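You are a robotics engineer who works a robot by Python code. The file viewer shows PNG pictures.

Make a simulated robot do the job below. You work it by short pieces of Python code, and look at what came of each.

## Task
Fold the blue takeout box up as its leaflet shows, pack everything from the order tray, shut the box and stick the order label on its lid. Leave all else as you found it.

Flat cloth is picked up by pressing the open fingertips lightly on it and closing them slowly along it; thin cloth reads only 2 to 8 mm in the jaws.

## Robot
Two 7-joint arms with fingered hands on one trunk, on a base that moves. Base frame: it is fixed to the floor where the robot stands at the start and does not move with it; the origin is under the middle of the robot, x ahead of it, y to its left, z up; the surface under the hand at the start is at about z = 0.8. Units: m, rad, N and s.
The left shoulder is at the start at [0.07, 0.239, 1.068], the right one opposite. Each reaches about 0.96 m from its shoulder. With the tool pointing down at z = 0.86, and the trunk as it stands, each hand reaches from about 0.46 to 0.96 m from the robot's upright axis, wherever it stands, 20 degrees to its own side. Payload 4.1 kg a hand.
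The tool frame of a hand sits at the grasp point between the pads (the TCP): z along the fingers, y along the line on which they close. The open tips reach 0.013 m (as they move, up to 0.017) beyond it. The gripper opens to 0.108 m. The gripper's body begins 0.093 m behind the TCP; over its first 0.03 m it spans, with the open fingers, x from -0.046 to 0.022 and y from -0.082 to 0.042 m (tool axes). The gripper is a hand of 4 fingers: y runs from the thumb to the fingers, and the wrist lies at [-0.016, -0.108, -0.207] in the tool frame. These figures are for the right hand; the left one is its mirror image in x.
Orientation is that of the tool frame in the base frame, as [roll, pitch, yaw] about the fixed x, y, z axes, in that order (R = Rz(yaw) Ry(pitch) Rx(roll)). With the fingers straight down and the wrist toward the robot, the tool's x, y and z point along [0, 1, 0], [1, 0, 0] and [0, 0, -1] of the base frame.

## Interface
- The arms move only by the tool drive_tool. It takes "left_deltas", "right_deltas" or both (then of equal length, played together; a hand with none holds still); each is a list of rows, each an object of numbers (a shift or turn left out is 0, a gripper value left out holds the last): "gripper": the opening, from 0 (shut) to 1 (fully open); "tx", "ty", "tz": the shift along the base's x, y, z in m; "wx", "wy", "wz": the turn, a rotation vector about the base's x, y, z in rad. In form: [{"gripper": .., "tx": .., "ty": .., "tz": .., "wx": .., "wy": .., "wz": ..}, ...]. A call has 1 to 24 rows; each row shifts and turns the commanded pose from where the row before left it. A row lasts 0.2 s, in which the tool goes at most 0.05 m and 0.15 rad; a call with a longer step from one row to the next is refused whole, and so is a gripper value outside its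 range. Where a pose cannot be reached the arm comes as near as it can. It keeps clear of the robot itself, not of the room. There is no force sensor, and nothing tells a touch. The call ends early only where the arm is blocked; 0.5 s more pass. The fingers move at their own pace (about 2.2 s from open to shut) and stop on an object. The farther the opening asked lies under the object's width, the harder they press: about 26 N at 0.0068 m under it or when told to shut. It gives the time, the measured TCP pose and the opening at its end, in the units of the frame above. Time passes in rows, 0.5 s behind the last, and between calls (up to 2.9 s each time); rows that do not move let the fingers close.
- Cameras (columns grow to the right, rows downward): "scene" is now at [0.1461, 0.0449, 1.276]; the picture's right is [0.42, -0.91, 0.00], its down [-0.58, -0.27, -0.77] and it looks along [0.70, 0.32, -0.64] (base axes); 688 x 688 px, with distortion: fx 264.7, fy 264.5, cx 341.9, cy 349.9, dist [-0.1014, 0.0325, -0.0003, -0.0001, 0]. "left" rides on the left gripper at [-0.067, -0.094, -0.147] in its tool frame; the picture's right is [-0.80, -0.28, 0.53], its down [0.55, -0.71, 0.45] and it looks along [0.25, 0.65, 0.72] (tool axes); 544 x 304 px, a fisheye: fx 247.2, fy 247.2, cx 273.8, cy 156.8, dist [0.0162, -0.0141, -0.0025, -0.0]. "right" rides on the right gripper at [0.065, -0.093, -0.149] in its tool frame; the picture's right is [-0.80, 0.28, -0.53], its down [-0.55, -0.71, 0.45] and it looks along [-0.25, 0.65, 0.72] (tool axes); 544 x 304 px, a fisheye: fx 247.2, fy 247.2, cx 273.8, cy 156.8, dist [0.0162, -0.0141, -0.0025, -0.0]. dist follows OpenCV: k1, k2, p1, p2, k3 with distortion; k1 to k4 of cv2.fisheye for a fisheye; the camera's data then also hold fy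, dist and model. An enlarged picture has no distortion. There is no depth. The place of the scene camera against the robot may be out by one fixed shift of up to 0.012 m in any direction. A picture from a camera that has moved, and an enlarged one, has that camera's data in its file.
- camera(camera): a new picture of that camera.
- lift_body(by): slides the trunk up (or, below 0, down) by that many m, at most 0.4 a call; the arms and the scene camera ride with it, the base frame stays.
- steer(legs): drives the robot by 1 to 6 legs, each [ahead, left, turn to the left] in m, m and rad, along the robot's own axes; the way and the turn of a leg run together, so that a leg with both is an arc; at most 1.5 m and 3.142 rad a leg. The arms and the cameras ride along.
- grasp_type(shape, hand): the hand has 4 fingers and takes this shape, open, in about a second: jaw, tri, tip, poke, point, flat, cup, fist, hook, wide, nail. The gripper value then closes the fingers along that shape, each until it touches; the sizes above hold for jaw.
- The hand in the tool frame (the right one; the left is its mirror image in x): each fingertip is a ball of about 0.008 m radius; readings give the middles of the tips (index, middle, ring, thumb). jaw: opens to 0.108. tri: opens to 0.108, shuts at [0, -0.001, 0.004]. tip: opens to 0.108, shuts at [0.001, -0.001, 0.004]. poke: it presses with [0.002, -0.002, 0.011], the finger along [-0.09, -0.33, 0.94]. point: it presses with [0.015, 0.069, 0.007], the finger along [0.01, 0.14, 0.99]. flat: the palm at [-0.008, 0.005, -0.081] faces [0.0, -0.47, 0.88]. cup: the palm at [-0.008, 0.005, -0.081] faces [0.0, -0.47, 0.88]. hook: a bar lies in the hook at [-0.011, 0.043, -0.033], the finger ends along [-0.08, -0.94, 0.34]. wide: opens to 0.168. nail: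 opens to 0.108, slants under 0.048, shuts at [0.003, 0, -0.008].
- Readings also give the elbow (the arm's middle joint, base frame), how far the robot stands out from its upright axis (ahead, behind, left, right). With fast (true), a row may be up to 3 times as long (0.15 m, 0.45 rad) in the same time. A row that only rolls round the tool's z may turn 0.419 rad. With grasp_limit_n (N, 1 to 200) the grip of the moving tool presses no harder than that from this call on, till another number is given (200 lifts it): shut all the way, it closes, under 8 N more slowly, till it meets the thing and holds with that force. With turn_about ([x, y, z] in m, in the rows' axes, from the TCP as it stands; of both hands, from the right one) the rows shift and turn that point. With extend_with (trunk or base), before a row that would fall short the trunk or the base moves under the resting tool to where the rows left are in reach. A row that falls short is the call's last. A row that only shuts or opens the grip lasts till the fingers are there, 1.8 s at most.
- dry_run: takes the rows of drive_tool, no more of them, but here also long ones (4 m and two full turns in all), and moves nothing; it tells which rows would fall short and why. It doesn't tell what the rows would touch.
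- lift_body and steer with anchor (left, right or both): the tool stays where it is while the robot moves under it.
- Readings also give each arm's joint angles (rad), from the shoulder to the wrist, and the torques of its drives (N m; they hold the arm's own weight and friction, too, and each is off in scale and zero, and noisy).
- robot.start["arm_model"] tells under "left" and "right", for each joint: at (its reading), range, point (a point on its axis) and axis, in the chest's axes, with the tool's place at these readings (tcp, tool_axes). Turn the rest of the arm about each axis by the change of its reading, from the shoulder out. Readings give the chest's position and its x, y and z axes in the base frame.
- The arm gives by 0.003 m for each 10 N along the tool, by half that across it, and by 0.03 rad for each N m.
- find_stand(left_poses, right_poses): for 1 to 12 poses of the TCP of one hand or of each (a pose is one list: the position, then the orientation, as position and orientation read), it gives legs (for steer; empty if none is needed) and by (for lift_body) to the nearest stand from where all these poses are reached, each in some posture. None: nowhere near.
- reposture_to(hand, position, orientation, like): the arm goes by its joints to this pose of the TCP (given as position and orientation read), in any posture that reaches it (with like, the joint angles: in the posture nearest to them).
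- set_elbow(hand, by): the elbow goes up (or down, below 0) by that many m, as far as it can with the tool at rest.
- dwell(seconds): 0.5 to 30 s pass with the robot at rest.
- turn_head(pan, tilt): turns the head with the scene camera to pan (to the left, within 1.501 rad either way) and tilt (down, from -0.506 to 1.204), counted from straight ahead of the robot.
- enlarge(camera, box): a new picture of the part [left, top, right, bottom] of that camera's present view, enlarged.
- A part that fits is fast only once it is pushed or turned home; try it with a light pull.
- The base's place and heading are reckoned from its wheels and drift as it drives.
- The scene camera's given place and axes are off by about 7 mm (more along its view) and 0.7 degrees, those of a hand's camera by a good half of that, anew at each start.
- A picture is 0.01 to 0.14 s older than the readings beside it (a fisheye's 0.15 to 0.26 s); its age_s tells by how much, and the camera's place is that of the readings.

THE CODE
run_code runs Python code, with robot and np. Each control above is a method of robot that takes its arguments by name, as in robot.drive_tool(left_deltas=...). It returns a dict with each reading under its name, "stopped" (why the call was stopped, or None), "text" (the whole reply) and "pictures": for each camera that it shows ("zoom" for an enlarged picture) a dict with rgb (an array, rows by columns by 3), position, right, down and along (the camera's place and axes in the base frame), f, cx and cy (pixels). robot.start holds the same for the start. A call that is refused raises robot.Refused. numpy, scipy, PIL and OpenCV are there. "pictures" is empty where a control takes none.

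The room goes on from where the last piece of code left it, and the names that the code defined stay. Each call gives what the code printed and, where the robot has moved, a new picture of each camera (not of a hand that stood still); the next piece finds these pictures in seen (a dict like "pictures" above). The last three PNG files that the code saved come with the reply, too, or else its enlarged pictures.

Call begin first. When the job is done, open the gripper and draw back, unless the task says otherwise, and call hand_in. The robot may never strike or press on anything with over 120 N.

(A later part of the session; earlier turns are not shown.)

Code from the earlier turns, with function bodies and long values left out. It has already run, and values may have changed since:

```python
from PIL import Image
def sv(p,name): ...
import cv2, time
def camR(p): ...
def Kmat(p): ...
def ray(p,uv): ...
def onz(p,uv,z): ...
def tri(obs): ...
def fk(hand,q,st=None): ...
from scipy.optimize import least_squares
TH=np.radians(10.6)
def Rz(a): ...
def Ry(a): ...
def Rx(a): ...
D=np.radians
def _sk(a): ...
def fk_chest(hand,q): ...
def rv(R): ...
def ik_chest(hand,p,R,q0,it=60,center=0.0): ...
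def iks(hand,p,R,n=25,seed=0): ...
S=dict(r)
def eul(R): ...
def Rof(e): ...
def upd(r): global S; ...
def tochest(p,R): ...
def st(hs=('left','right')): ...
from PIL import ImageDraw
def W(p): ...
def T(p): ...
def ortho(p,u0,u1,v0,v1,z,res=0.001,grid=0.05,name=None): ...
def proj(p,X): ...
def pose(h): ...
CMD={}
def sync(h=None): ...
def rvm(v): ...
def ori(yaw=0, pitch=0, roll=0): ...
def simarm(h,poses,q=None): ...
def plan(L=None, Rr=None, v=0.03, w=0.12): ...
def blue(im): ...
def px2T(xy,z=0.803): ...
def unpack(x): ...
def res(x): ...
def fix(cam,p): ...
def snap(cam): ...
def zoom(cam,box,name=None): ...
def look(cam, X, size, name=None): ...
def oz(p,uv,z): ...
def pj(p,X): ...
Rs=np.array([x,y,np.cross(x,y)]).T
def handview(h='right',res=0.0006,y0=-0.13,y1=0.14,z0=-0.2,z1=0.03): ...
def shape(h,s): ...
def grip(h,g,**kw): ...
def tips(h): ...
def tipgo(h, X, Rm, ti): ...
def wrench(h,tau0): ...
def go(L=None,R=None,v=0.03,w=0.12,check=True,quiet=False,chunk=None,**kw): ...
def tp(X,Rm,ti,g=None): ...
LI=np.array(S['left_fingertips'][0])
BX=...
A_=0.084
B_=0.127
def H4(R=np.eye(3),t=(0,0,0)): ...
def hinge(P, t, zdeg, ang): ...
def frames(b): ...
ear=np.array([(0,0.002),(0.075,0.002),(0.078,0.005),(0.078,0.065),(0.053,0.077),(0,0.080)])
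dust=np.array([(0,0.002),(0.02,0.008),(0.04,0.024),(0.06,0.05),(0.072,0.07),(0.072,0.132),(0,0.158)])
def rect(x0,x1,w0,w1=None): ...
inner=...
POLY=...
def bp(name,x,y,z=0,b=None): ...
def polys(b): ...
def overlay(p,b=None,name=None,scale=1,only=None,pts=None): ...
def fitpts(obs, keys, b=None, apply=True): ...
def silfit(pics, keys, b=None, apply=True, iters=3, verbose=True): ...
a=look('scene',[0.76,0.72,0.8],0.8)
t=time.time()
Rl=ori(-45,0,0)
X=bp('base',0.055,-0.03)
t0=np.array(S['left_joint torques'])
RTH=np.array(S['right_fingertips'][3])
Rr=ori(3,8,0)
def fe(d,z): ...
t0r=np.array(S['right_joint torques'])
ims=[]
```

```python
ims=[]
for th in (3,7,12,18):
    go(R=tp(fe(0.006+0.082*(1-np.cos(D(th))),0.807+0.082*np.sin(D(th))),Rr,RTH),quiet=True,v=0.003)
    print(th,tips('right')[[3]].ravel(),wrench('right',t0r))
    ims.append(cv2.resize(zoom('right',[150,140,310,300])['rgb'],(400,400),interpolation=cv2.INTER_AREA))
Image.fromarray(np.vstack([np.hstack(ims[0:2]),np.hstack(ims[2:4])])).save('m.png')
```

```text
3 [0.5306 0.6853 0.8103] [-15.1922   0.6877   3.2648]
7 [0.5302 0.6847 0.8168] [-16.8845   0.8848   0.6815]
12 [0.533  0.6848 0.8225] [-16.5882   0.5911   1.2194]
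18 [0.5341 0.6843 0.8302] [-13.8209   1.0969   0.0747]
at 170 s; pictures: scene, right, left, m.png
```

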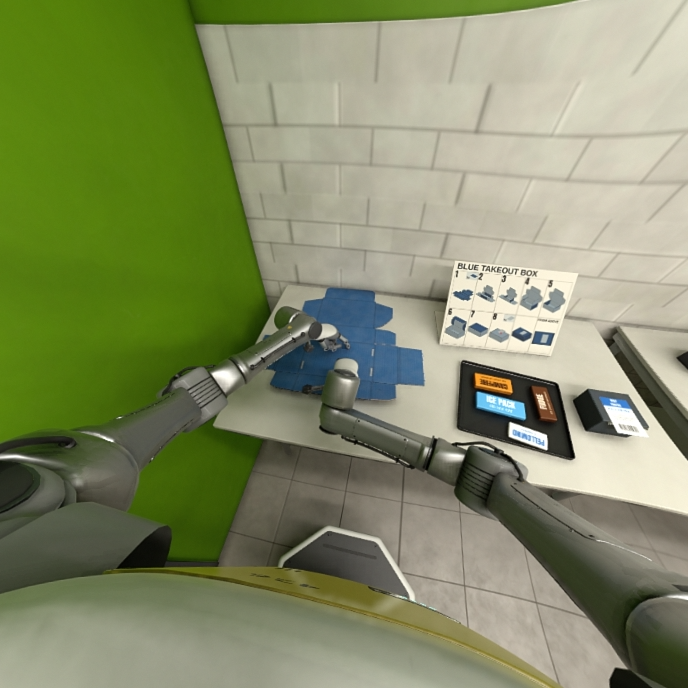

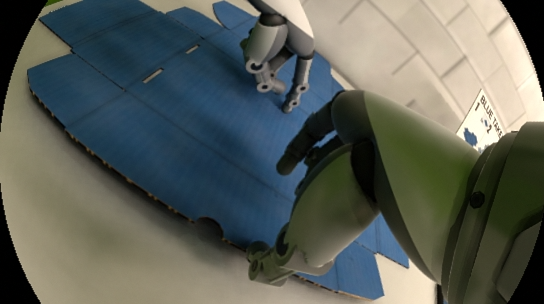

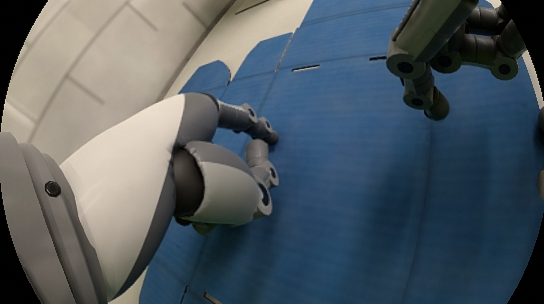

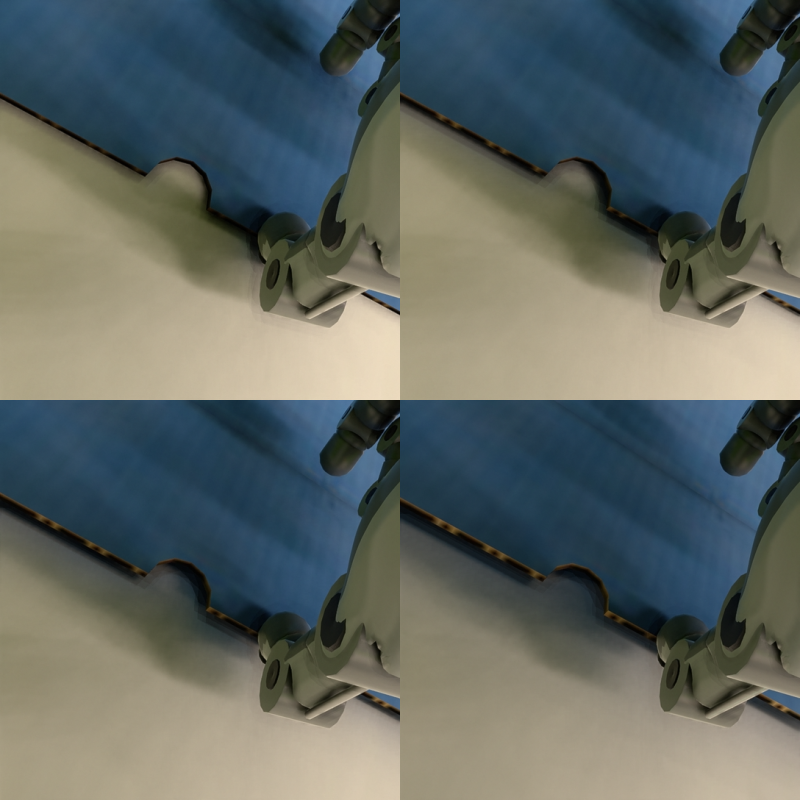

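```python
a=look('scene',[0.74,0.72,0.8],0.7); silfit([a,snap('left'),snap('right')],['u','v','yaw','F'],b=dict(BX,F=15))
def edge(th,r,Y=-0.035):
    return bp('F',r,-Y,0,b=dict(BX,F=th))
print('edge',edge(BX['F'],0.082),'tip',tips('right')[3])
offs=np.array([-0.004,0,0.009])
for th in (25,35,45,55):
    go(R=tp(edge(th,0.082-0.005)+offs,Rr,RTH),quiet=True,v=0.005)
    print(th,tips('right')[[3]].ravel(),wrench('right',t0r))
a=look('scene',[0.68,0.72,0.8],0.6); silfit([a,snap('right')],['F'],b=dict(BX,F=50)); overlay(a,name='a.png')
```

```text
{'u': 0.6966, 'v': 0.729, 'yaw': 3.45, 'F': 12.1}
edge [0.5348 0.6842 0.8182] tip [0.5341 0.6843 0.8302]
25 [0.5364 0.6824 0.84  ] [-11.571    0.6917  -0.4664]
35 [0.5498 0.6853 0.8537] [-2.1621  0.3324  0.7145]
45 [0.5555 0.6846 0.8643] [-2.9326 -0.4367  0.8506]
55 [0.5676 0.6872 0.8734] [-3.3212 -0.5864  0.9351]
{'F': 0.9}
at 174 s; pictures: scene, right, a.png
```

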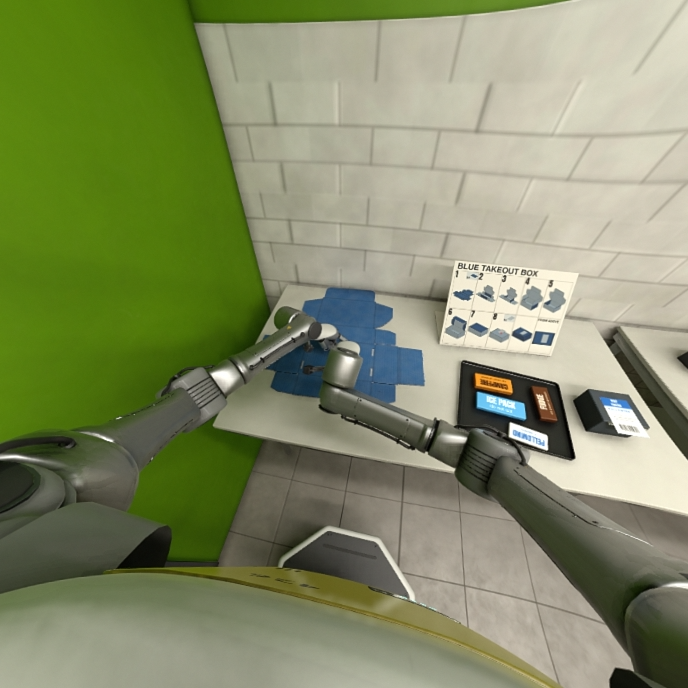

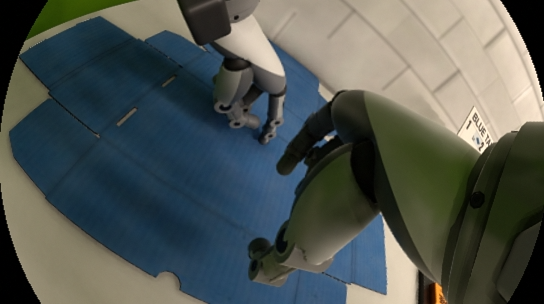

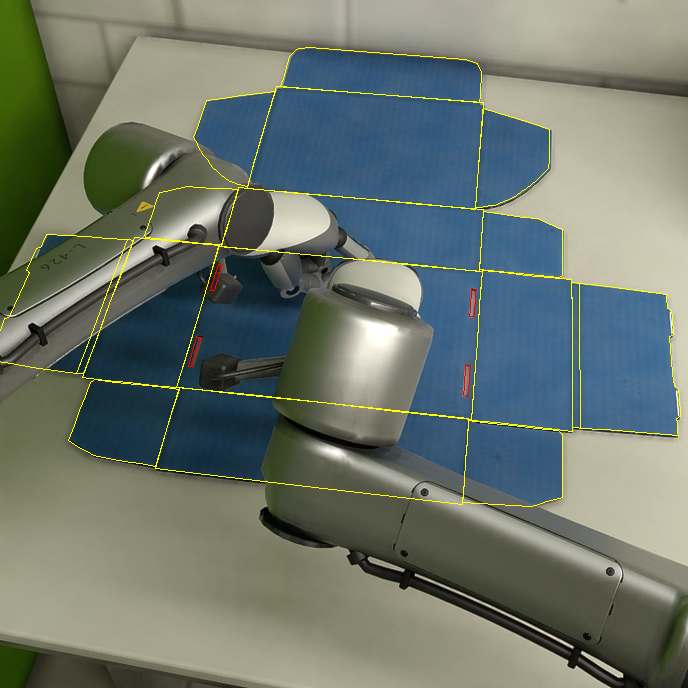

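```python
BX['F']=0
go(R=((0.58,0.55,0.93),ori(0,0,0)),quiet=True)
go(L=(CMD['left'][0]+[0,0,0.05],None),quiet=True)
go(L=((0.76,0.88,0.90),ori(0,-10,0)))
shape('left','nail'); grip('left',0.45); grip('right',0.45); upd(robot.dwell(seconds=0.5))
LN=np.array(S['left_fingertips'][0]); RN=np.array(S['right_fingertips'][0]); print(LN,RN)
Rn=ori(0,-10,0)
def bw(x,y,z): X=bp('base',x,y); return np.array([X[0],X[1],z])
go(L=tp(bw(0.182,0.172,0.85),Rn,LN),R=tp(bw(0.182,-0.172,0.85),Rn,RN))
go(L=tp(bw(0.182,0.172,0.82),Rn,LN),R=tp(bw(0.182,-0.172,0.82),Rn,RN))
t0=np.array(S['left_joint torques']);t0r=np.array(S['right_joint torques'])
for z in (0.811,0.8085):
    go(L=tp(bw(0.182,0.172,z),Rn,LN),R=tp(bw(0.182,-0.172,z),Rn,RN),quiet=True)
    print(z,tips('left')[0],wrench('left',t0),tips('right')[0],wrench('right',t0r))
```

```text
left at [0.7589 0.8792 0.8991] err mm [-1.1 -0.8 -0.9] deg [-0.3  0.2 -0.2] gap 0.0 elb [0.35 0.95 1.12]
[-0.0001  0.0305 -0.008 ] [-0.0005  0.0322 -0.0078]
Traceback (most recent call last):
  File "code31", line 10, in <module>
    go(L=tp(bw(0.182,0.172,0.85),Rn,LN),R=tp(bw(0.182,-0.172,0.85),Rn,RN))
    ~~^^^^^^^^^^^^^^^^^^^^^^^^^^^^^^^^^^^^^^^^^^^^^^^^^^^^^^^^^^^^^^^^^^^^
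  File "code23", line 9, in go
    raise Exception('check failed %s %s q=%s'%(k,wr,q.round(2)))
Exception: check failed left {'err': 0.058, 'maxv': 0.939, 'minz': 1.004, 'mg': 0.332, 'dq': 0.888} q=[ 1.11  0.52 -1.59  0.6   1.57 -0.6   0.4 ]
at 184 s; pictures: scene, right, left
```

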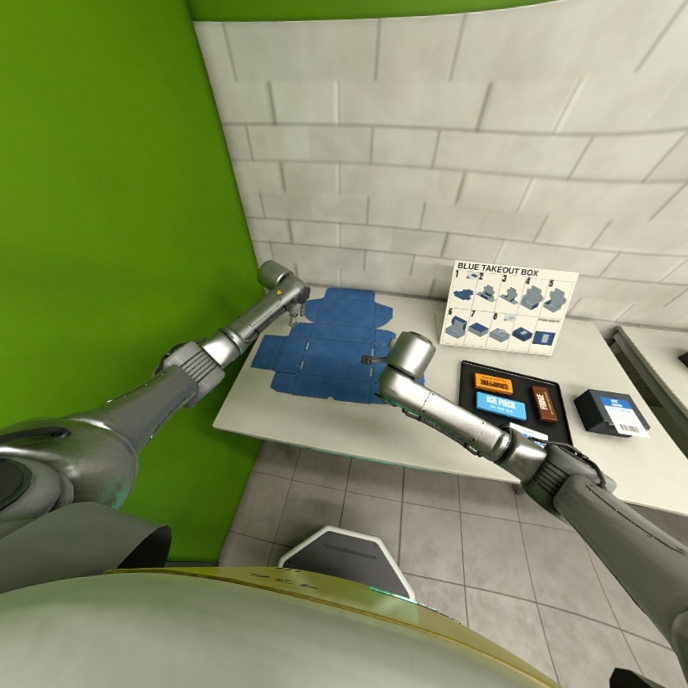

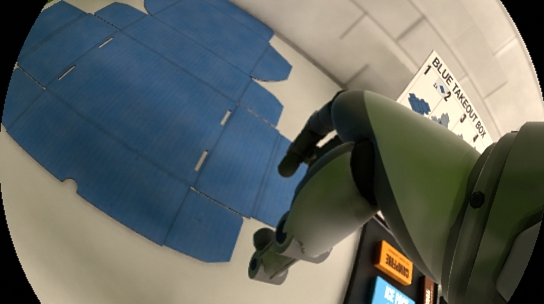

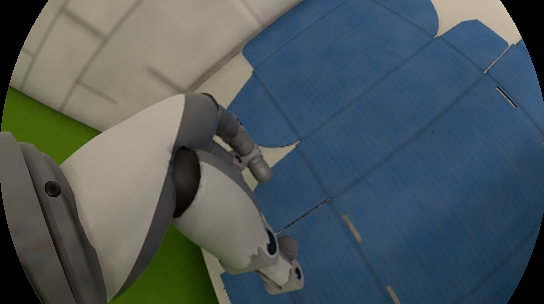

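```python
c=snap('scene'); z=zoom('scene',[150,440,310,600],'a.png')
print(oz(c,[(218,563),(262,443)],0.0))
print(oz(c,[(264,278),(195,24)],0.9))
for Y in (0.235,):
    print(simarm('left',[(a,b) for a,b,_ in plan(tp(bw(0.10,Y,0.81),Rn,LN))['left']]))
    print(simarm('right',[(a,b) for a,b,_ in plan(None,tp(bw(0.10,-Y,0.81),Rn,RN))['right']]))
st()
```

```text
[[0.0042 1.1756 0.    ]
 [0.6033 1.1839 0.    ]]
[[ 0.9792  1.0996  0.9   ]
 [-9.2058 -4.9807  0.9   ]]
(array([ 0.7682,  0.4775, -0.527 ,  0.6965,  0.7106, -0.8575,  0.177 ]), {'err': 0.0, 'maxv': 0.986, 'minz': 0.981, 'mg': 0.662, 'dq': 0.117})
(array([ 1.1824,  0.012 , -1.923 ,  0.286 ,  1.6169, -0.5938,  0.7195]), {'err': 0.008, 'maxv': 0.528, 'minz': 0.981, 'mg': 0.251, 'dq': 1.069})
left p [0.5843 1.0042 0.8992] e [-2.965  0.003  1.75 ] gap 0.0481 elb [0.17 1.   1.12] q [ 0.75  0.48 -0.51  1.11  0.56 -1.18  0.44]
right p [0.4688 0.6463 0.9297] e [-3.141 -0.003  1.759] gap 0.0481 elb [0.24 0.3  1.06] q [ 0.63  0.38 -1.02  1.83  0.13 -1.52  1.2 ]
out [0.852, 0.289, 0.45, 0.4] chest [-0.1244, 0.5765, 1.3482] base [-0.1333, 0.5741, 0.164]
at 184 s; pictures: a.png
```

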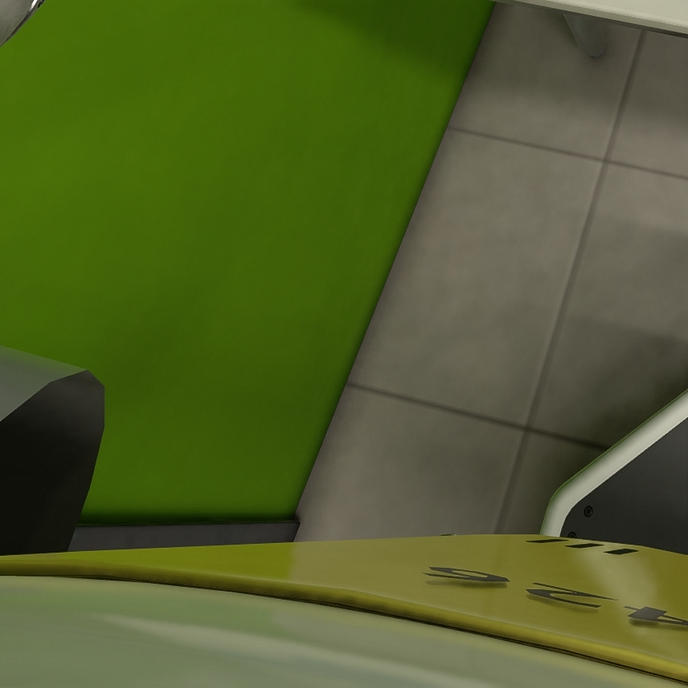

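```python
WALLV=1.175
go(L=((0.72,0.90,1.0),None),R=((0.68,0.50,1.0),Rn),quiet=True)
def lift(by,**kw):
    upd(robot.lift_body(by=by,**kw)); 
    for k in CMD:
        if kw.get('anchor') not in (k,'both'): CMD[k]=(CMD[k][0]+[0,0,by],CMD[k][1])
    print('lift',[(pose(k)[0]-CMD[k][0]).round(4) for k in CMD],S['chest position'])
lift(-0.1)
go(L=tp(bw(0.10,0.235,0.85),Rn,LN),R=tp(bw(0.10,-0.235,0.85),Rn,RN))
go(L=tp(bw(0.10,0.235,0.82),Rn,LN),R=tp(bw(0.10,-0.235,0.82),Rn,RN))
t0=np.array(S['left_joint torques']);t0r=np.array(S['right_joint torques'])
for z in (0.811,0.8085):
    go(L=tp(bw(0.10,0.235,z),Rn,LN),R=tp(bw(0.10,-0.235,z),Rn,RN),quiet=True)
    print(z,tips('left')[0],wrench('left',t0),tips('right')[0],wrench('right',t0r))
st()
```

```text
lift [array([-0.0017,  0.0006,  0.0007]), array([-0.0006,  0.0009,  0.002 ])] [-0.1257, 0.5766, 1.2507]
left at [0.7483 0.9684 0.8491] err mm [-2.5 -1.3  1.7] deg [-0.2  0.1 -0.2] gap 0.0481 elb [0.33 1.01 1.05]
right at [0.7769 0.4998 0.8488] err mm [-0.6 -1.1  0.9] deg [-0.1  0.2  0.4] gap 0.0481 elb [0.4  0.33 1.08]
left at [0.7496 0.9711 0.8173] err mm [-1.2  1.4 -0.1] deg [-0.2  0.1 -0.2] gap 0.0481 elb [0.33 1.   1.04]
right at [0.7778 0.5016 0.8186] err mm [0.3 0.6 0.7] deg [-0.1  0.1  0.4] gap 0.0481 elb [0.39 0.34 1.07]
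0.811 [0.7795 0.9707 0.812 ] [0.3963 0.5379 0.2569] [0.8108 0.5002 0.811 ] [ 0.9291  0.0051 -0.0287]
0.8085 [0.78   0.9695 0.8092] [0.2232 0.569  1.0428] [0.8113 0.5006 0.8096] [ 0.4557  0.0631 -0.16  ]
left p [0.5574 1.0909 0.8067] e [-2.965  0.004  1.752] gap 0.048 elb [0.14 1.04 1.04] q [ 0.71  0.6  -0.44  1.1   0.66 -1.15  0.3 ]
right p [0.6728 0.6355 0.8075] e [-2.966  0.002  1.762] gap 0.0481 elb [0.32 0.41 1.07] q [ 1.01  0.22 -0.89  0.87  0.59 -1.11  0.77]
out [0.877, 0.289, 0.492, 0.321] chest [-0.1243, 0.577, 1.2511] base [-0.1333, 0.5741, 0.164]
at 191 s; pictures: scene, right, left
```

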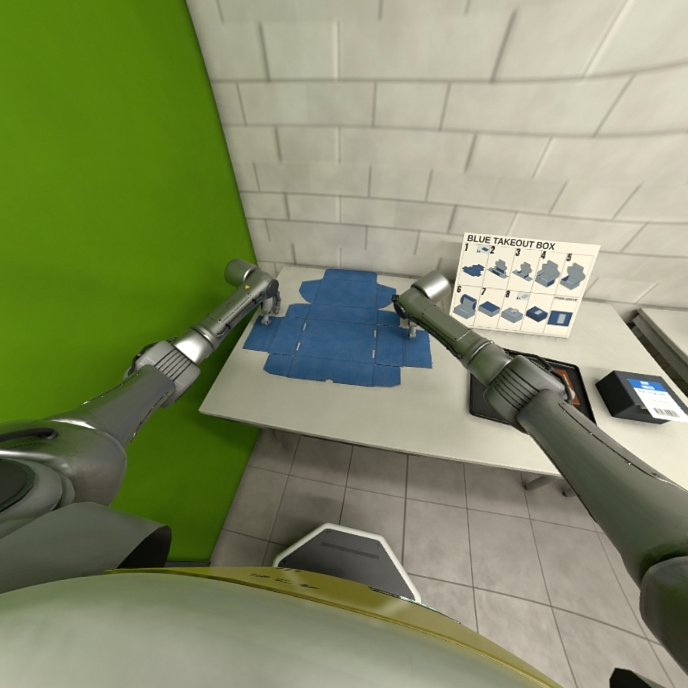

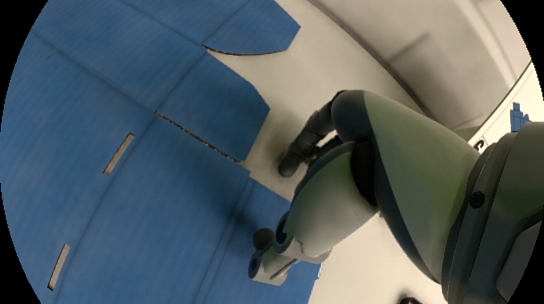

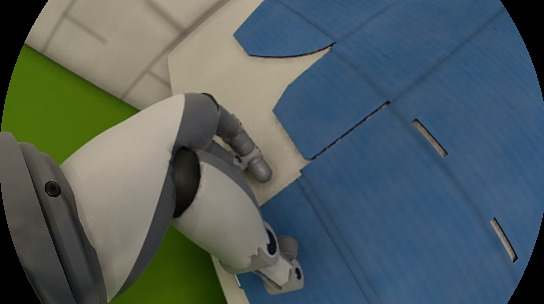

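```python
z=0.8065
go(L=tp(bw(0.10,0.235,z),Rn,LN),R=tp(bw(0.10,-0.235,z),Rn,RN),quiet=True)
print(z,tips('left')[0],wrench('left',t0),tips('right')[0],wrench('right',t0r))
go(L=tp([0.69,0.94,z],Rn,LN),R=tp([0.69,0.47,z],Rn,RN),v=0.01)
print(z,tips('left')[0],wrench('left',t0),tips('right')[0],wrench('right',t0r))
a=look('scene',[0.66,0.70,0.8],0.8); silfit([a],['u','v','yaw'],b=dict(BX,u=0.605,v=0.705,yaw=0)); overlay(a,name='a.png')
```

```text
0.8065 [0.7805 0.9694 0.8093] [0.4602 2.078  4.9654] [0.8106 0.5006 0.8082] [ 1.1784 -0.2819  2.2264]
left at [0.6576 0.9392 0.8057] err mm [-1.  -0.9  1.8] deg [-0.3 -0.4 -0.3] gap 0.049 elb [0.25 1.03 0.99]
right at [0.6567 0.4694 0.8068] err mm [-0.3 -1.1  2.4] deg [-0.1 -0.3  0.2] gap 0.0486 elb [0.32 0.24 1.  ]
0.8065 [0.6907 0.9396 0.8081] [2.4134 1.8586 8.9637] [0.6893 0.4698 0.8077] [3.6609 0.7943 2.4547]
{'u': 0.605, 'v': 0.7138, 'yaw': 0.0}
at 196 s; pictures: scene, right, left, a.png
```

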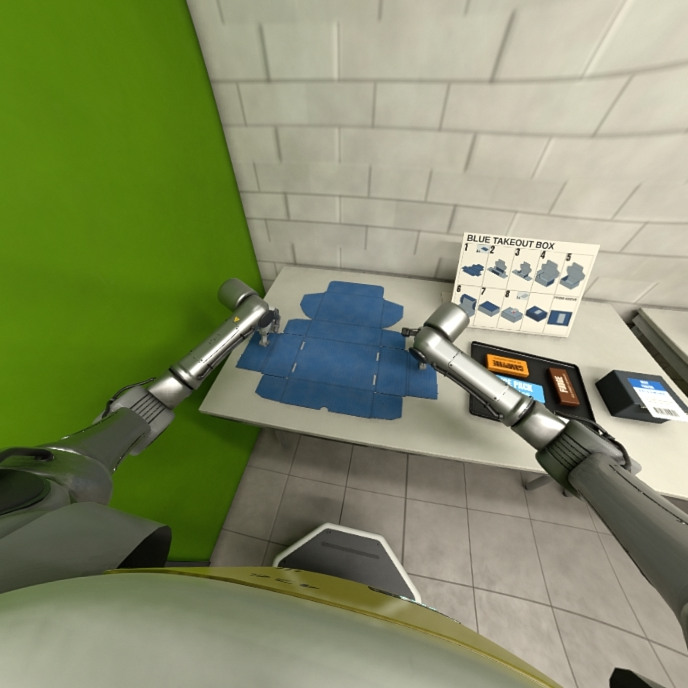

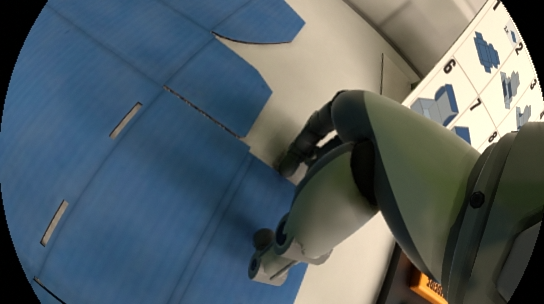

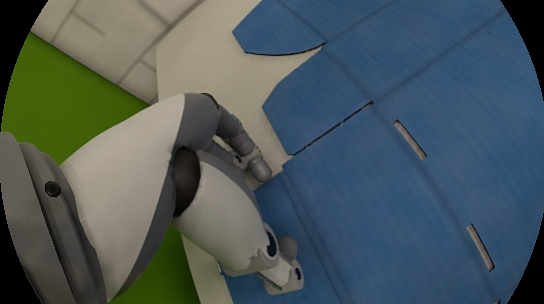

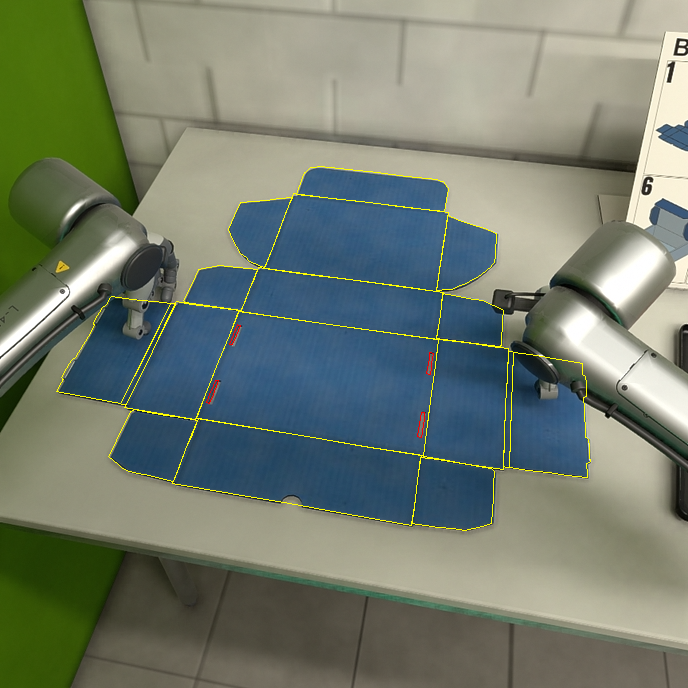

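```python
z=0.807
go(L=tp([0.588,0.91,z+0.0005],Rn,LN),R=tp([0.588,0.44,z],Rn,RN),v=0.01)
go(L=tp([0.598,0.91,0.812],Rn,LN),R=tp([0.598,0.44,0.812],Rn,RN),v=0.01,quiet=True)
go(L=tp([0.62,0.92,0.93],ori(0,0,0),LN),R=tp([0.62,0.42,0.95],ori(0,0,0),RN))
a=look('scene',[0.56,0.68,0.8],0.85); silfit([a],['u','v','yaw'],b=dict(BX,u=0.505,v=0.69,yaw=0)); overlay(a,name='a.png'); st()
```

```text
left at [0.5544 0.9097 0.8062] err mm [-2.2 -0.4  1.3] deg [-0.2 -0.1 -0.3] gap 0.0488 elb [0.17 1.05 0.96]
right at [0.5549 0.4404 0.8064] err mm [-0.  -0.1  1.5] deg [ 0.1 -0.3  0.2] gap 0.0488 elb [0.25 0.18 0.97]
Traceback (most recent call last):
  File "code35", line 5, in <module>
    go(L=tp([0.62,0.92,0.93],ori(0,0,0),LN),R=tp([0.62,0.42,0.95],ori(0,0,0),RN))
    ~~^^^^^^^^^^^^^^^^^^^^^^^^^^^^^^^^^^^^^^^^^^^^^^^^^^^^^^^^^^^^^^^^^^^^^^^^^^^
  File "code23", line 26, in go
    raise Exception('left elbow near wall %s'%T(S['left_elbow']))
Exception: left elbow near wall [0.1968 1.0685 0.9824]
at 201 s; pictures: scene, right, left
```

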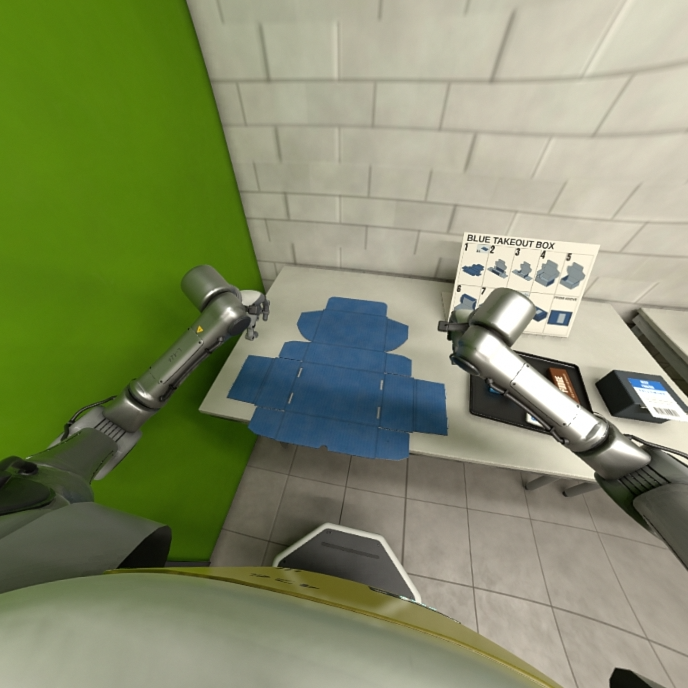

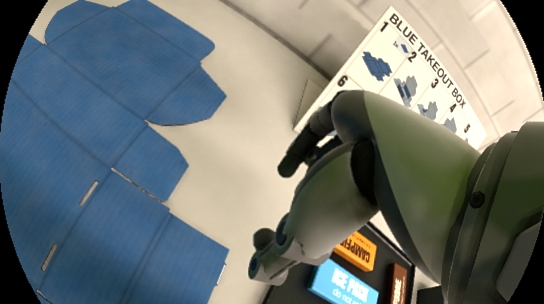

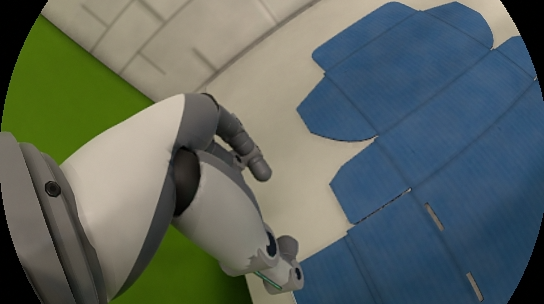

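```python
st()
upd(robot.set_elbow(hand='left',by=-0.08)); upd(robot.set_elbow(hand='right',by=-0.06)); st()
lift(0.06)
def drive(a,l,t=0):
    b0=np.array(S['robot x, y, heading']); upd(robot.steer(legs=[[a,l,t]])); b1=np.array(S['robot x, y, heading'])
    sync(); print('base',T([b1[0],b1[1],0])[:2],np.degrees(b1[2]-TH))
drive(-0.13,0,0.02)
upd(robot.turn_head(pan=0.1,tilt=0.85))
a=look('scene',[0.56,0.68,0.8],0.85); silfit([a],['u','v','yaw'],b=dict(BX,u=0.505,v=0.69,yaw=0)); overlay(a,name='a.png'); st()
```

```text
left p [0.4084 1.0107 0.9243] e [-3.14  -0.001  1.753] gap 0.0489 elb [-0.    1.09  0.98] q [ 0.31  0.74 -0.29  2.09  0.49 -1.5   0.64]
right p [0.5014 0.5221 0.9432] e [-3.138  0.     1.758] gap 0.0493 elb [0.26 0.2  1.02] q [ 0.64  0.65 -0.75  2.11  0.4  -1.64  1.05]
out [0.683, 0.289, 0.568, 0.507] chest [-0.1264, 0.5761, 1.2497] base [-0.1333, 0.5741, 0.164]
left p [0.4089 1.0113 0.9242] e [-3.141 -0.002  1.753] gap 0.0489 elb [0.05 0.93 0.91] q [ 0.35  0.25  0.08  2.04  0.21 -1.74  0.13]
right p [0.5019 0.5222 0.9418] e [-3.136 -0.002  1.76 ] gap 0.0493 elb [0.22 0.26 0.96] q [ 0.53  0.44 -0.56  2.08  0.26 -1.74  0.8 ]
out [0.683, 0.289, 0.396, 0.445] chest [-0.1262, 0.5746, 1.2476] base [-0.1333, 0.5741, 0.164]
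lift [array([-0.0034, -0.0003,  0.0007]), array([-0.0002,  0.0006, -0.0009])] [-0.1268, 0.5753, 1.3071]
base [-0.1554  0.5916] 0.11431076894639372
{'u': 0.5022, 'v': 0.6893, 'yaw': 0.45}
left p [0.272  0.9974 0.9839] e [-3.141 -0.002  1.77 ] gap 0.0489 elb [-0.09  0.91  0.97] q [ 0.35  0.25  0.08  2.04  0.2  -1.74  0.13]
right p [0.373  0.5097 1.0026] e [-3.136 -0.001  1.776] gap 0.0493 elb [0.1  0.25 1.02] q [ 0.53  0.44 -0.56  2.08  0.26 -1.74  0.8 ]
out [0.683, 0.289, 0.397, 0.444] chest [-0.2539, 0.5528, 1.3085] base [-0.2614, 0.553, 0.187]
at 208 s; pictures: scene, right, left, a.png
```

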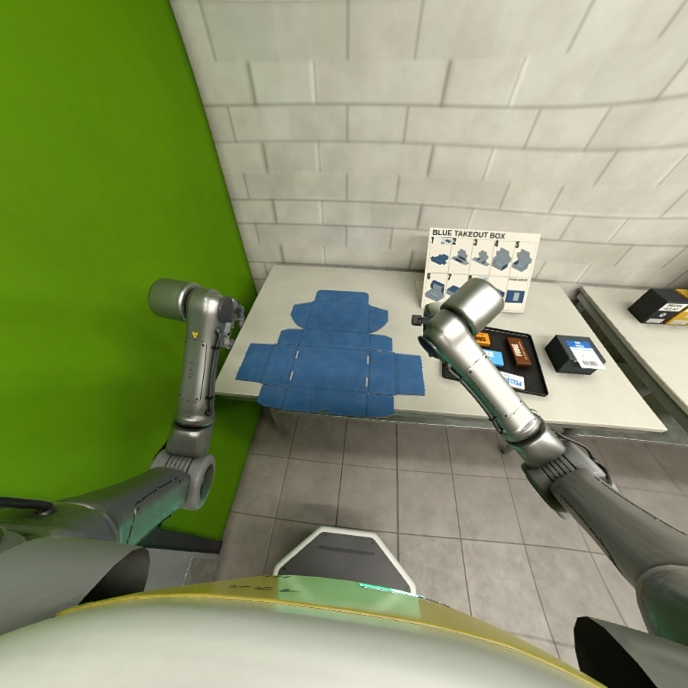

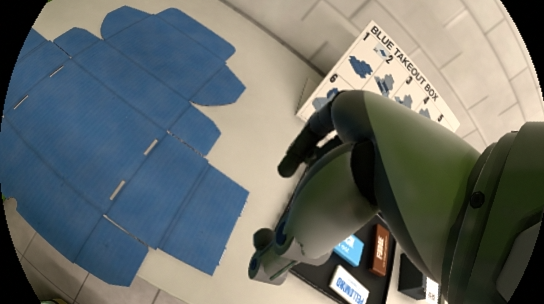

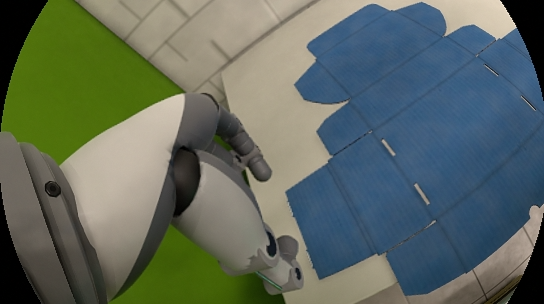

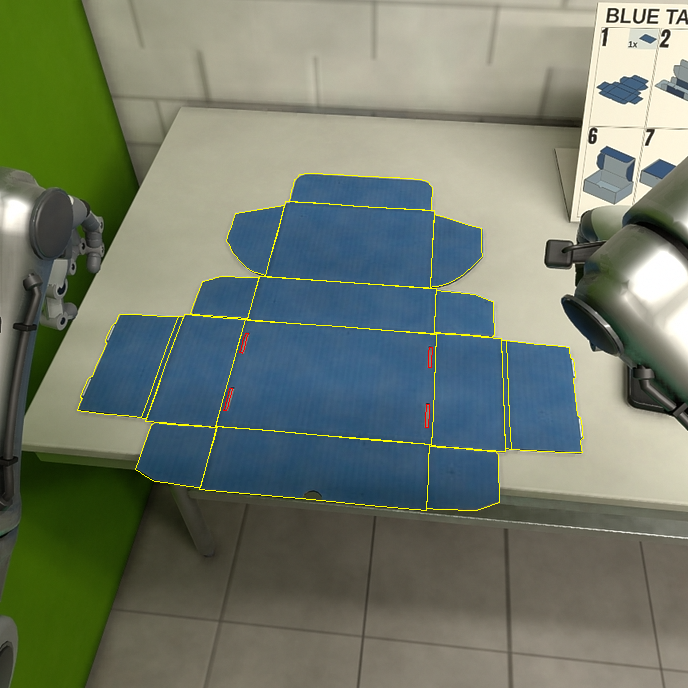

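```python
shape('left','point'); LI=np.array(S['left_fingertips'][0])
def sim(L=None,R=None):
    for k,x in plan(L,R).items(): print(k,*simarm(k,[(a,b) for a,b,_ in x]))
Rl=ori(-70,0,0)
sim(L=[tp(bw(0.045,0.07,0.88),Rl,LI),tp(bw(0.045,0.07,0.805),Rl,LI)])
grip('right',0.5); RTH=np.array(S['right_fingertips'][3]); print(RTH)
def fw(th,r,Y=-0.05,off=0.009): return bp('F',r,-Y,-off,b=dict(BX,F=th))
Rr=ori(10,30,0)
sim(R=[tp([0.31,0.64,0.88],Rr,RTH),tp([0.31,0.64,0.785],Rr,RTH),tp(fw(0,0.067,off=0.014),Rr,RTH)])
go(L=tp(bw(0.045,0.07,0.86),Rl,LI))
t0=np.array(S['left_joint torques'])
go(L=tp(bw(0.045,0.07,0.805),Rl,LI)); print(tips('left')[0],wrench('left',t0))
go(R=tp([0.31,0.64,0.88],Rr,RTH)); st()
```

```text
left [ 0.6011  0.344  -0.1458  1.1554  0.9853 -1.3817 -1.0726] {'err': 0.0, 'maxv': 0.955, 'minz': 0.969, 'mg': 0.321, 'dq': 0.12}
[-0.0021 -0.035  -0.0055]
right [ 0.2488  0.1996 -1.144   1.509  -0.8777 -0.9782  1.4716] {'err': 0.0, 'maxv': 0.606, 'minz': 1.114, 'mg': 0.318, 'dq': 0.123}
left at [0.5369 0.8288 0.8597] err mm [-0.5 -1.2 -1.1] deg [-0.3  0.3 -0.2] gap 0.1036 elb [0.17 0.94 1.03]
left at [0.5367 0.831  0.8071] err mm [-0.7  1.1  1.3] deg [-0.5 -0.1 -0. ] gap 0.0001 elb [0.17 0.93 1.03]
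[0.5459 0.7609 0.8089] [-0.2712  0.9506  4.9453]
right at [0.3421 0.6495 0.8931] err mm [-0.1  1.6  0.4] deg [-0.2 -0.4  0.2] gap 0.0537 elb [0.01 0.31 0.94]
left p [0.3744 0.9154 0.807 ] e [ 3.125 -0.002  0.533] gap 0.0001 elb [-0.    0.95  1.03] q [ 0.59  0.36 -0.15  1.18  1.01 -1.38 -1.06]
right p [0.2168 0.7013 0.8931] e [2.611 0.005 1.933] gap 0.0537 elb [-0.05  0.3   0.94] q [ 0.21  0.2  -1.16  1.85 -0.8  -1.2   1.21]
out [0.747, 0.289, 0.415, 0.351] chest [-0.2566, 0.5517, 1.3078] base [-0.2615, 0.5529, 0.187]
at 216 s; pictures: scene, right, left
```

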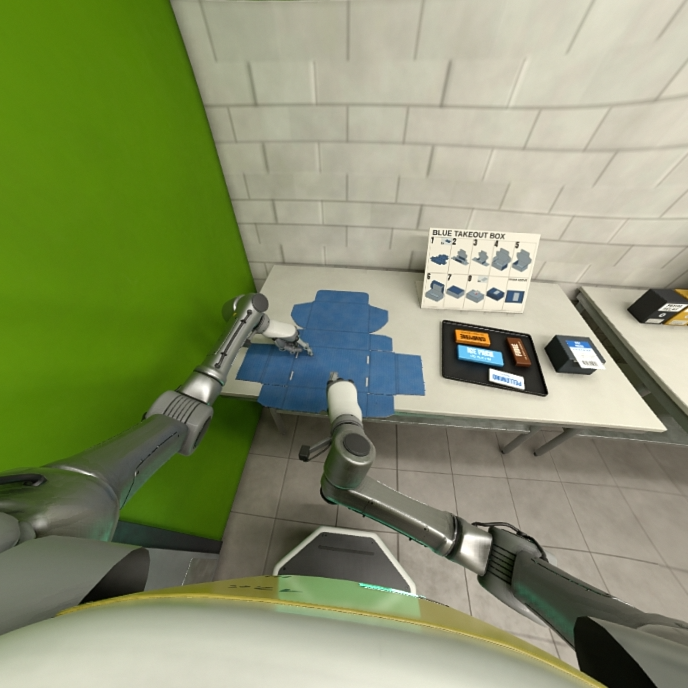

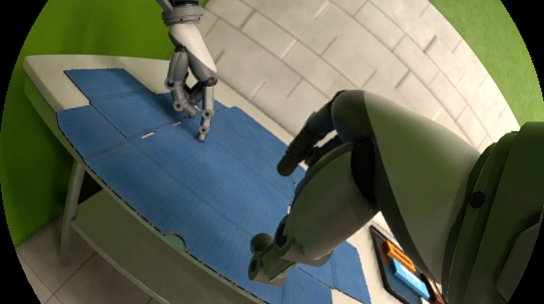

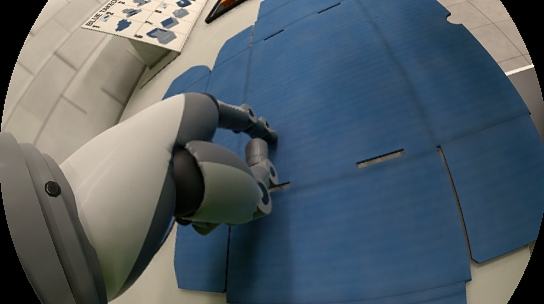

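```python
go(L=tp(bw(0.045,0.07,0.803),Rl,LI),quiet=True)
go(R=[tp([0.315,0.64,0.787],Rr,RTH),tp(fw(0,0.068,off=0.014),Rr,RTH)],v=0.02)
t0r=np.array(S['right_joint torques'])
a=snap('right'); sv(a,'a.png')
for th in (10,20,30,45,60):
    go(R=tp(fw(th,0.066),Rr,RTH),quiet=True,v=0.008)
    print(th,tips('right')[3],wrench('right',t0r))
a=look('scene',[0.52,0.69,0.82],0.7); silfit([a,snap('left')],['u','v','yaw','F'],b=dict(BX,F=58)); overlay(a,name='b.png')
```

```text
right at [0.383  0.6472 0.8004] err mm [0.2 1.3 0.7] deg [-0.1 -0.3  0.2] gap 0.0537 elb [0.02 0.31 0.94]
10 [0.3508 0.6366 0.8041] [-1.8123 -0.2821 -0.886 ]
20 [0.3507 0.6359 0.8143] [-2.4922  0.0016 -1.8843]
30 [0.353  0.6362 0.8247] [-4.421  -2.6064 -1.4795]
45 [0.3616 0.6362 0.8395] [-4.313  -2.1062 -2.99  ]
60 [0.3747 0.6377 0.852 ] [-8.927  -3.3284 -2.5425]
{'u': 0.5077, 'v': 0.686, 'yaw': 2.7, 'F': 44.5}
at 223 s; pictures: scene, right, left, a.png, b.png
```

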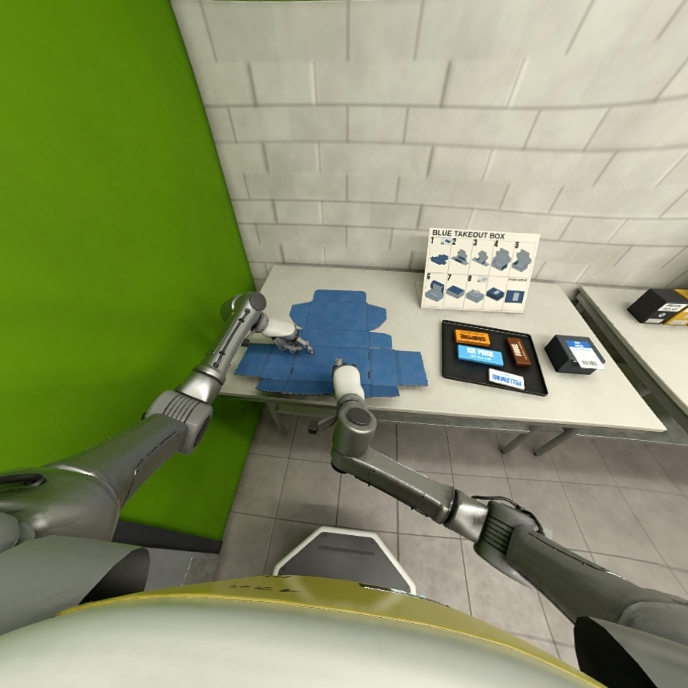

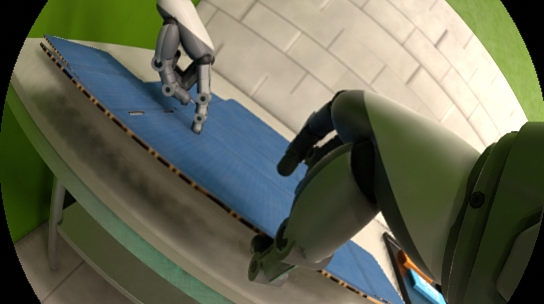

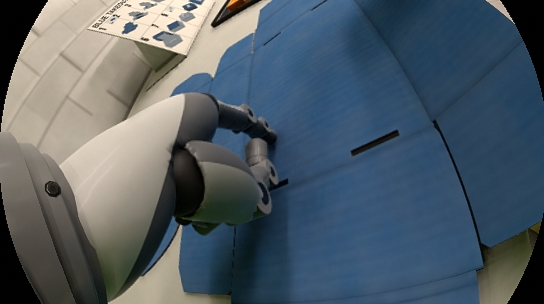

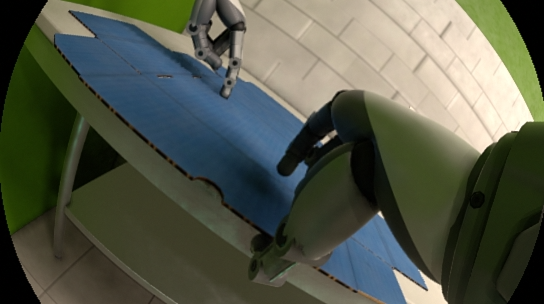

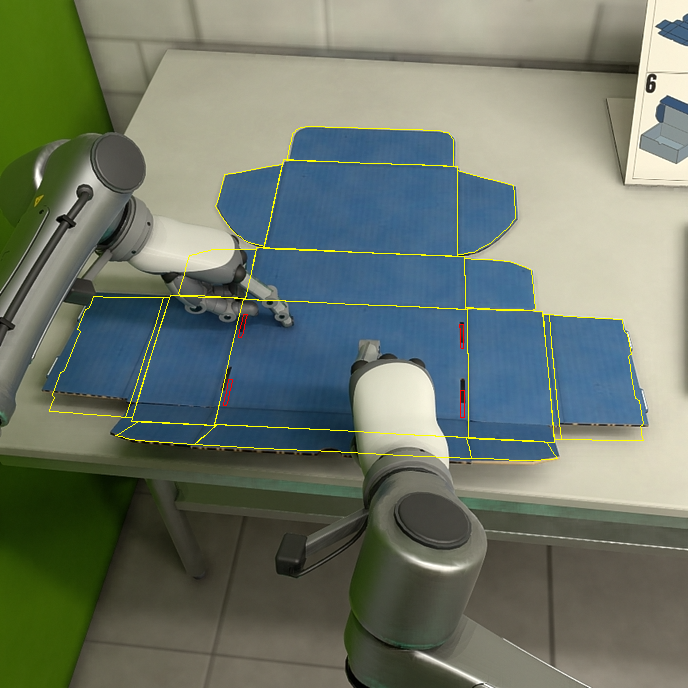

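```python
b0=dict(BX,u=0.5022,v=0.6893,yaw=0.45)
def fw0(th,r,Y=-0.05,off=0.009): return bp('F',r,-Y,-off,b=dict(b0,F=th))
go(R=[tp(fw0(t_,0.066),Rr,RTH) for t_ in (45,30,15,0)]+[tp(fw0(0,0.068,off=0.014),Rr,RTH)],v=0.01)
go(L=(CMD['left'][0]+[0,0,0.05],None),quiet=True)
shape('left','jaw')
a=look('scene',[0.52,0.69,0.82],0.7); silfit([a,snap('left')],['u','v','yaw','F'],b=dict(BX,F=10)); overlay(a,name='b.png')
Rl=ori(-90+BX['yaw'],0,0)
sim(L=(bw(0.005,0.0,0.81),Rl))
```

```text
right at [0.3833 0.6468 0.7994] err mm [ 0.5  0.9 -0.3] deg [-0.2 -0.2  0.2] gap 0.0544 elb [0.02 0.31 0.94]
{'u': 0.5057, 'v': 0.6876, 'yaw': 1.5, 'F': 6.5}
left [ 0.6618  0.1977 -0.3037  1.1744  0.9857 -1.4524 -1.1401] {'err': 0.0, 'maxv': 0.924, 'minz': 0.973, 'mg': 0.532, 'dq': 0.036}
at 228 s; pictures: scene, right, left, b.png
```

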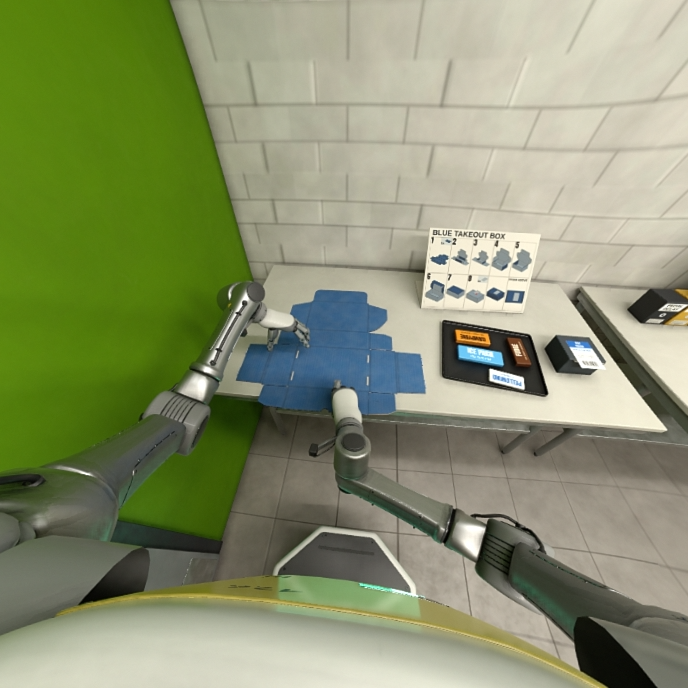

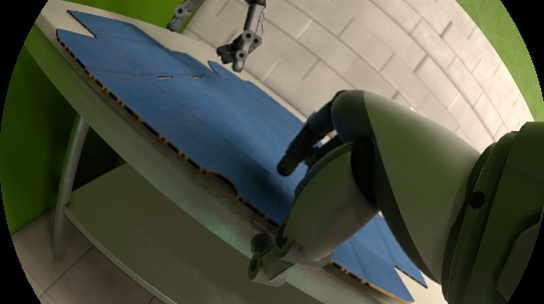

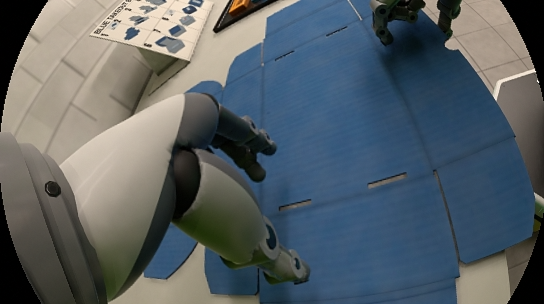

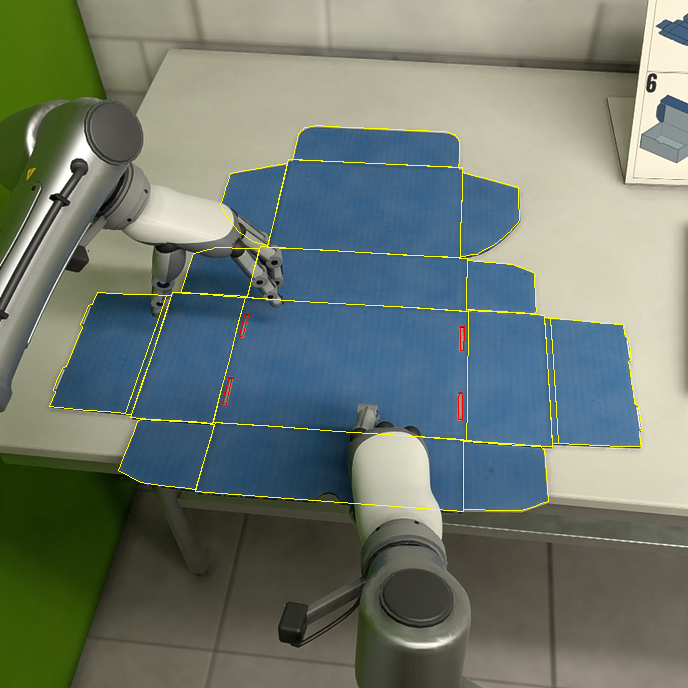

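```python
go(L=[(bw(0.01,0.025,0.87),Rl),(bw(0.01,0.025,0.83),Rl)])
t0=np.array(S['left_joint torques'])
go(L=(bw(0.01,0.025,0.807),Rl)); print(tips('left')[:,2],wrench('left',t0))
Rr=ori(BX['yaw'],30,0)
go(R=tp(fw(0,0.070,Y=-0.10,off=0.012),Rr,RTH),v=0.02)
t0r=np.array(S['right_joint torques'])
for th in (15,30,45,60,75,90):
    go(R=tp(fw(th,0.069,Y=-0.10),Rr,RTH),quiet=True,v=0.008)
    print(th,tips('right')[3],wrench('right',t0r),wrench('left',t0))
a=look('scene',[0.52,0.69,0.82],0.7); silfit([a,snap('left')],['u','v','yaw','F'],b=dict(BX,F=88)); overlay(a,name='b.png')
```

```text
left at [0.5145 0.7122 0.8275] err mm [-0.6 -0.6 -2.5] deg [ 0.  -0.1  0.2] gap 0.1071 elb [0.19 0.88 1.03]
left at [0.5137 0.7111 0.8132] err mm [-1.4 -1.7  6.2] deg [-1.3 -0.7  0. ] gap 0.1058 elb [0.19 0.88 1.03]
[0.8104 0.8114 0.8156 0.8105] [-0.2657  0.3393 16.1573]
right at [0.3858 0.5876 0.8007] err mm [-1.6  1.  -1. ] deg [ 0.  -0.2  0.1] gap 0.0544 elb [0.   0.28 0.94]
15 [0.3558 0.5834 0.8085] [ 1.8729 -0.7421 -2.9788] [-1.5625  1.3323 17.1246]
30 [0.3588 0.5837 0.823 ] [ 2.8544  0.0212 -5.3209] [-2.0774  2.3816 18.2654]
45 [0.3675 0.5828 0.8412] [-2.0713 -2.1234 -4.2717] [-1.438   2.6555 18.6061]
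60 [0.3824 0.5847 0.856 ] [-3.6674 -0.5752 -3.5851] [-0.5574  1.3208 18.2203]
75 [0.396  0.5851 0.8632] [-5.9794 -1.0567 -2.4122] [ 0.2335  0.3233 16.6388]
90 [0.4129 0.5855 0.8685] [-7.1406 -1.0868 -2.9131] [ 0.4773  0.007  17.543 ]
{'u': 0.5069, 'v': 0.6876, 'yaw': 1.77, 'F': 84.5}
at 238 s; pictures: scene, right, left, b.png
```

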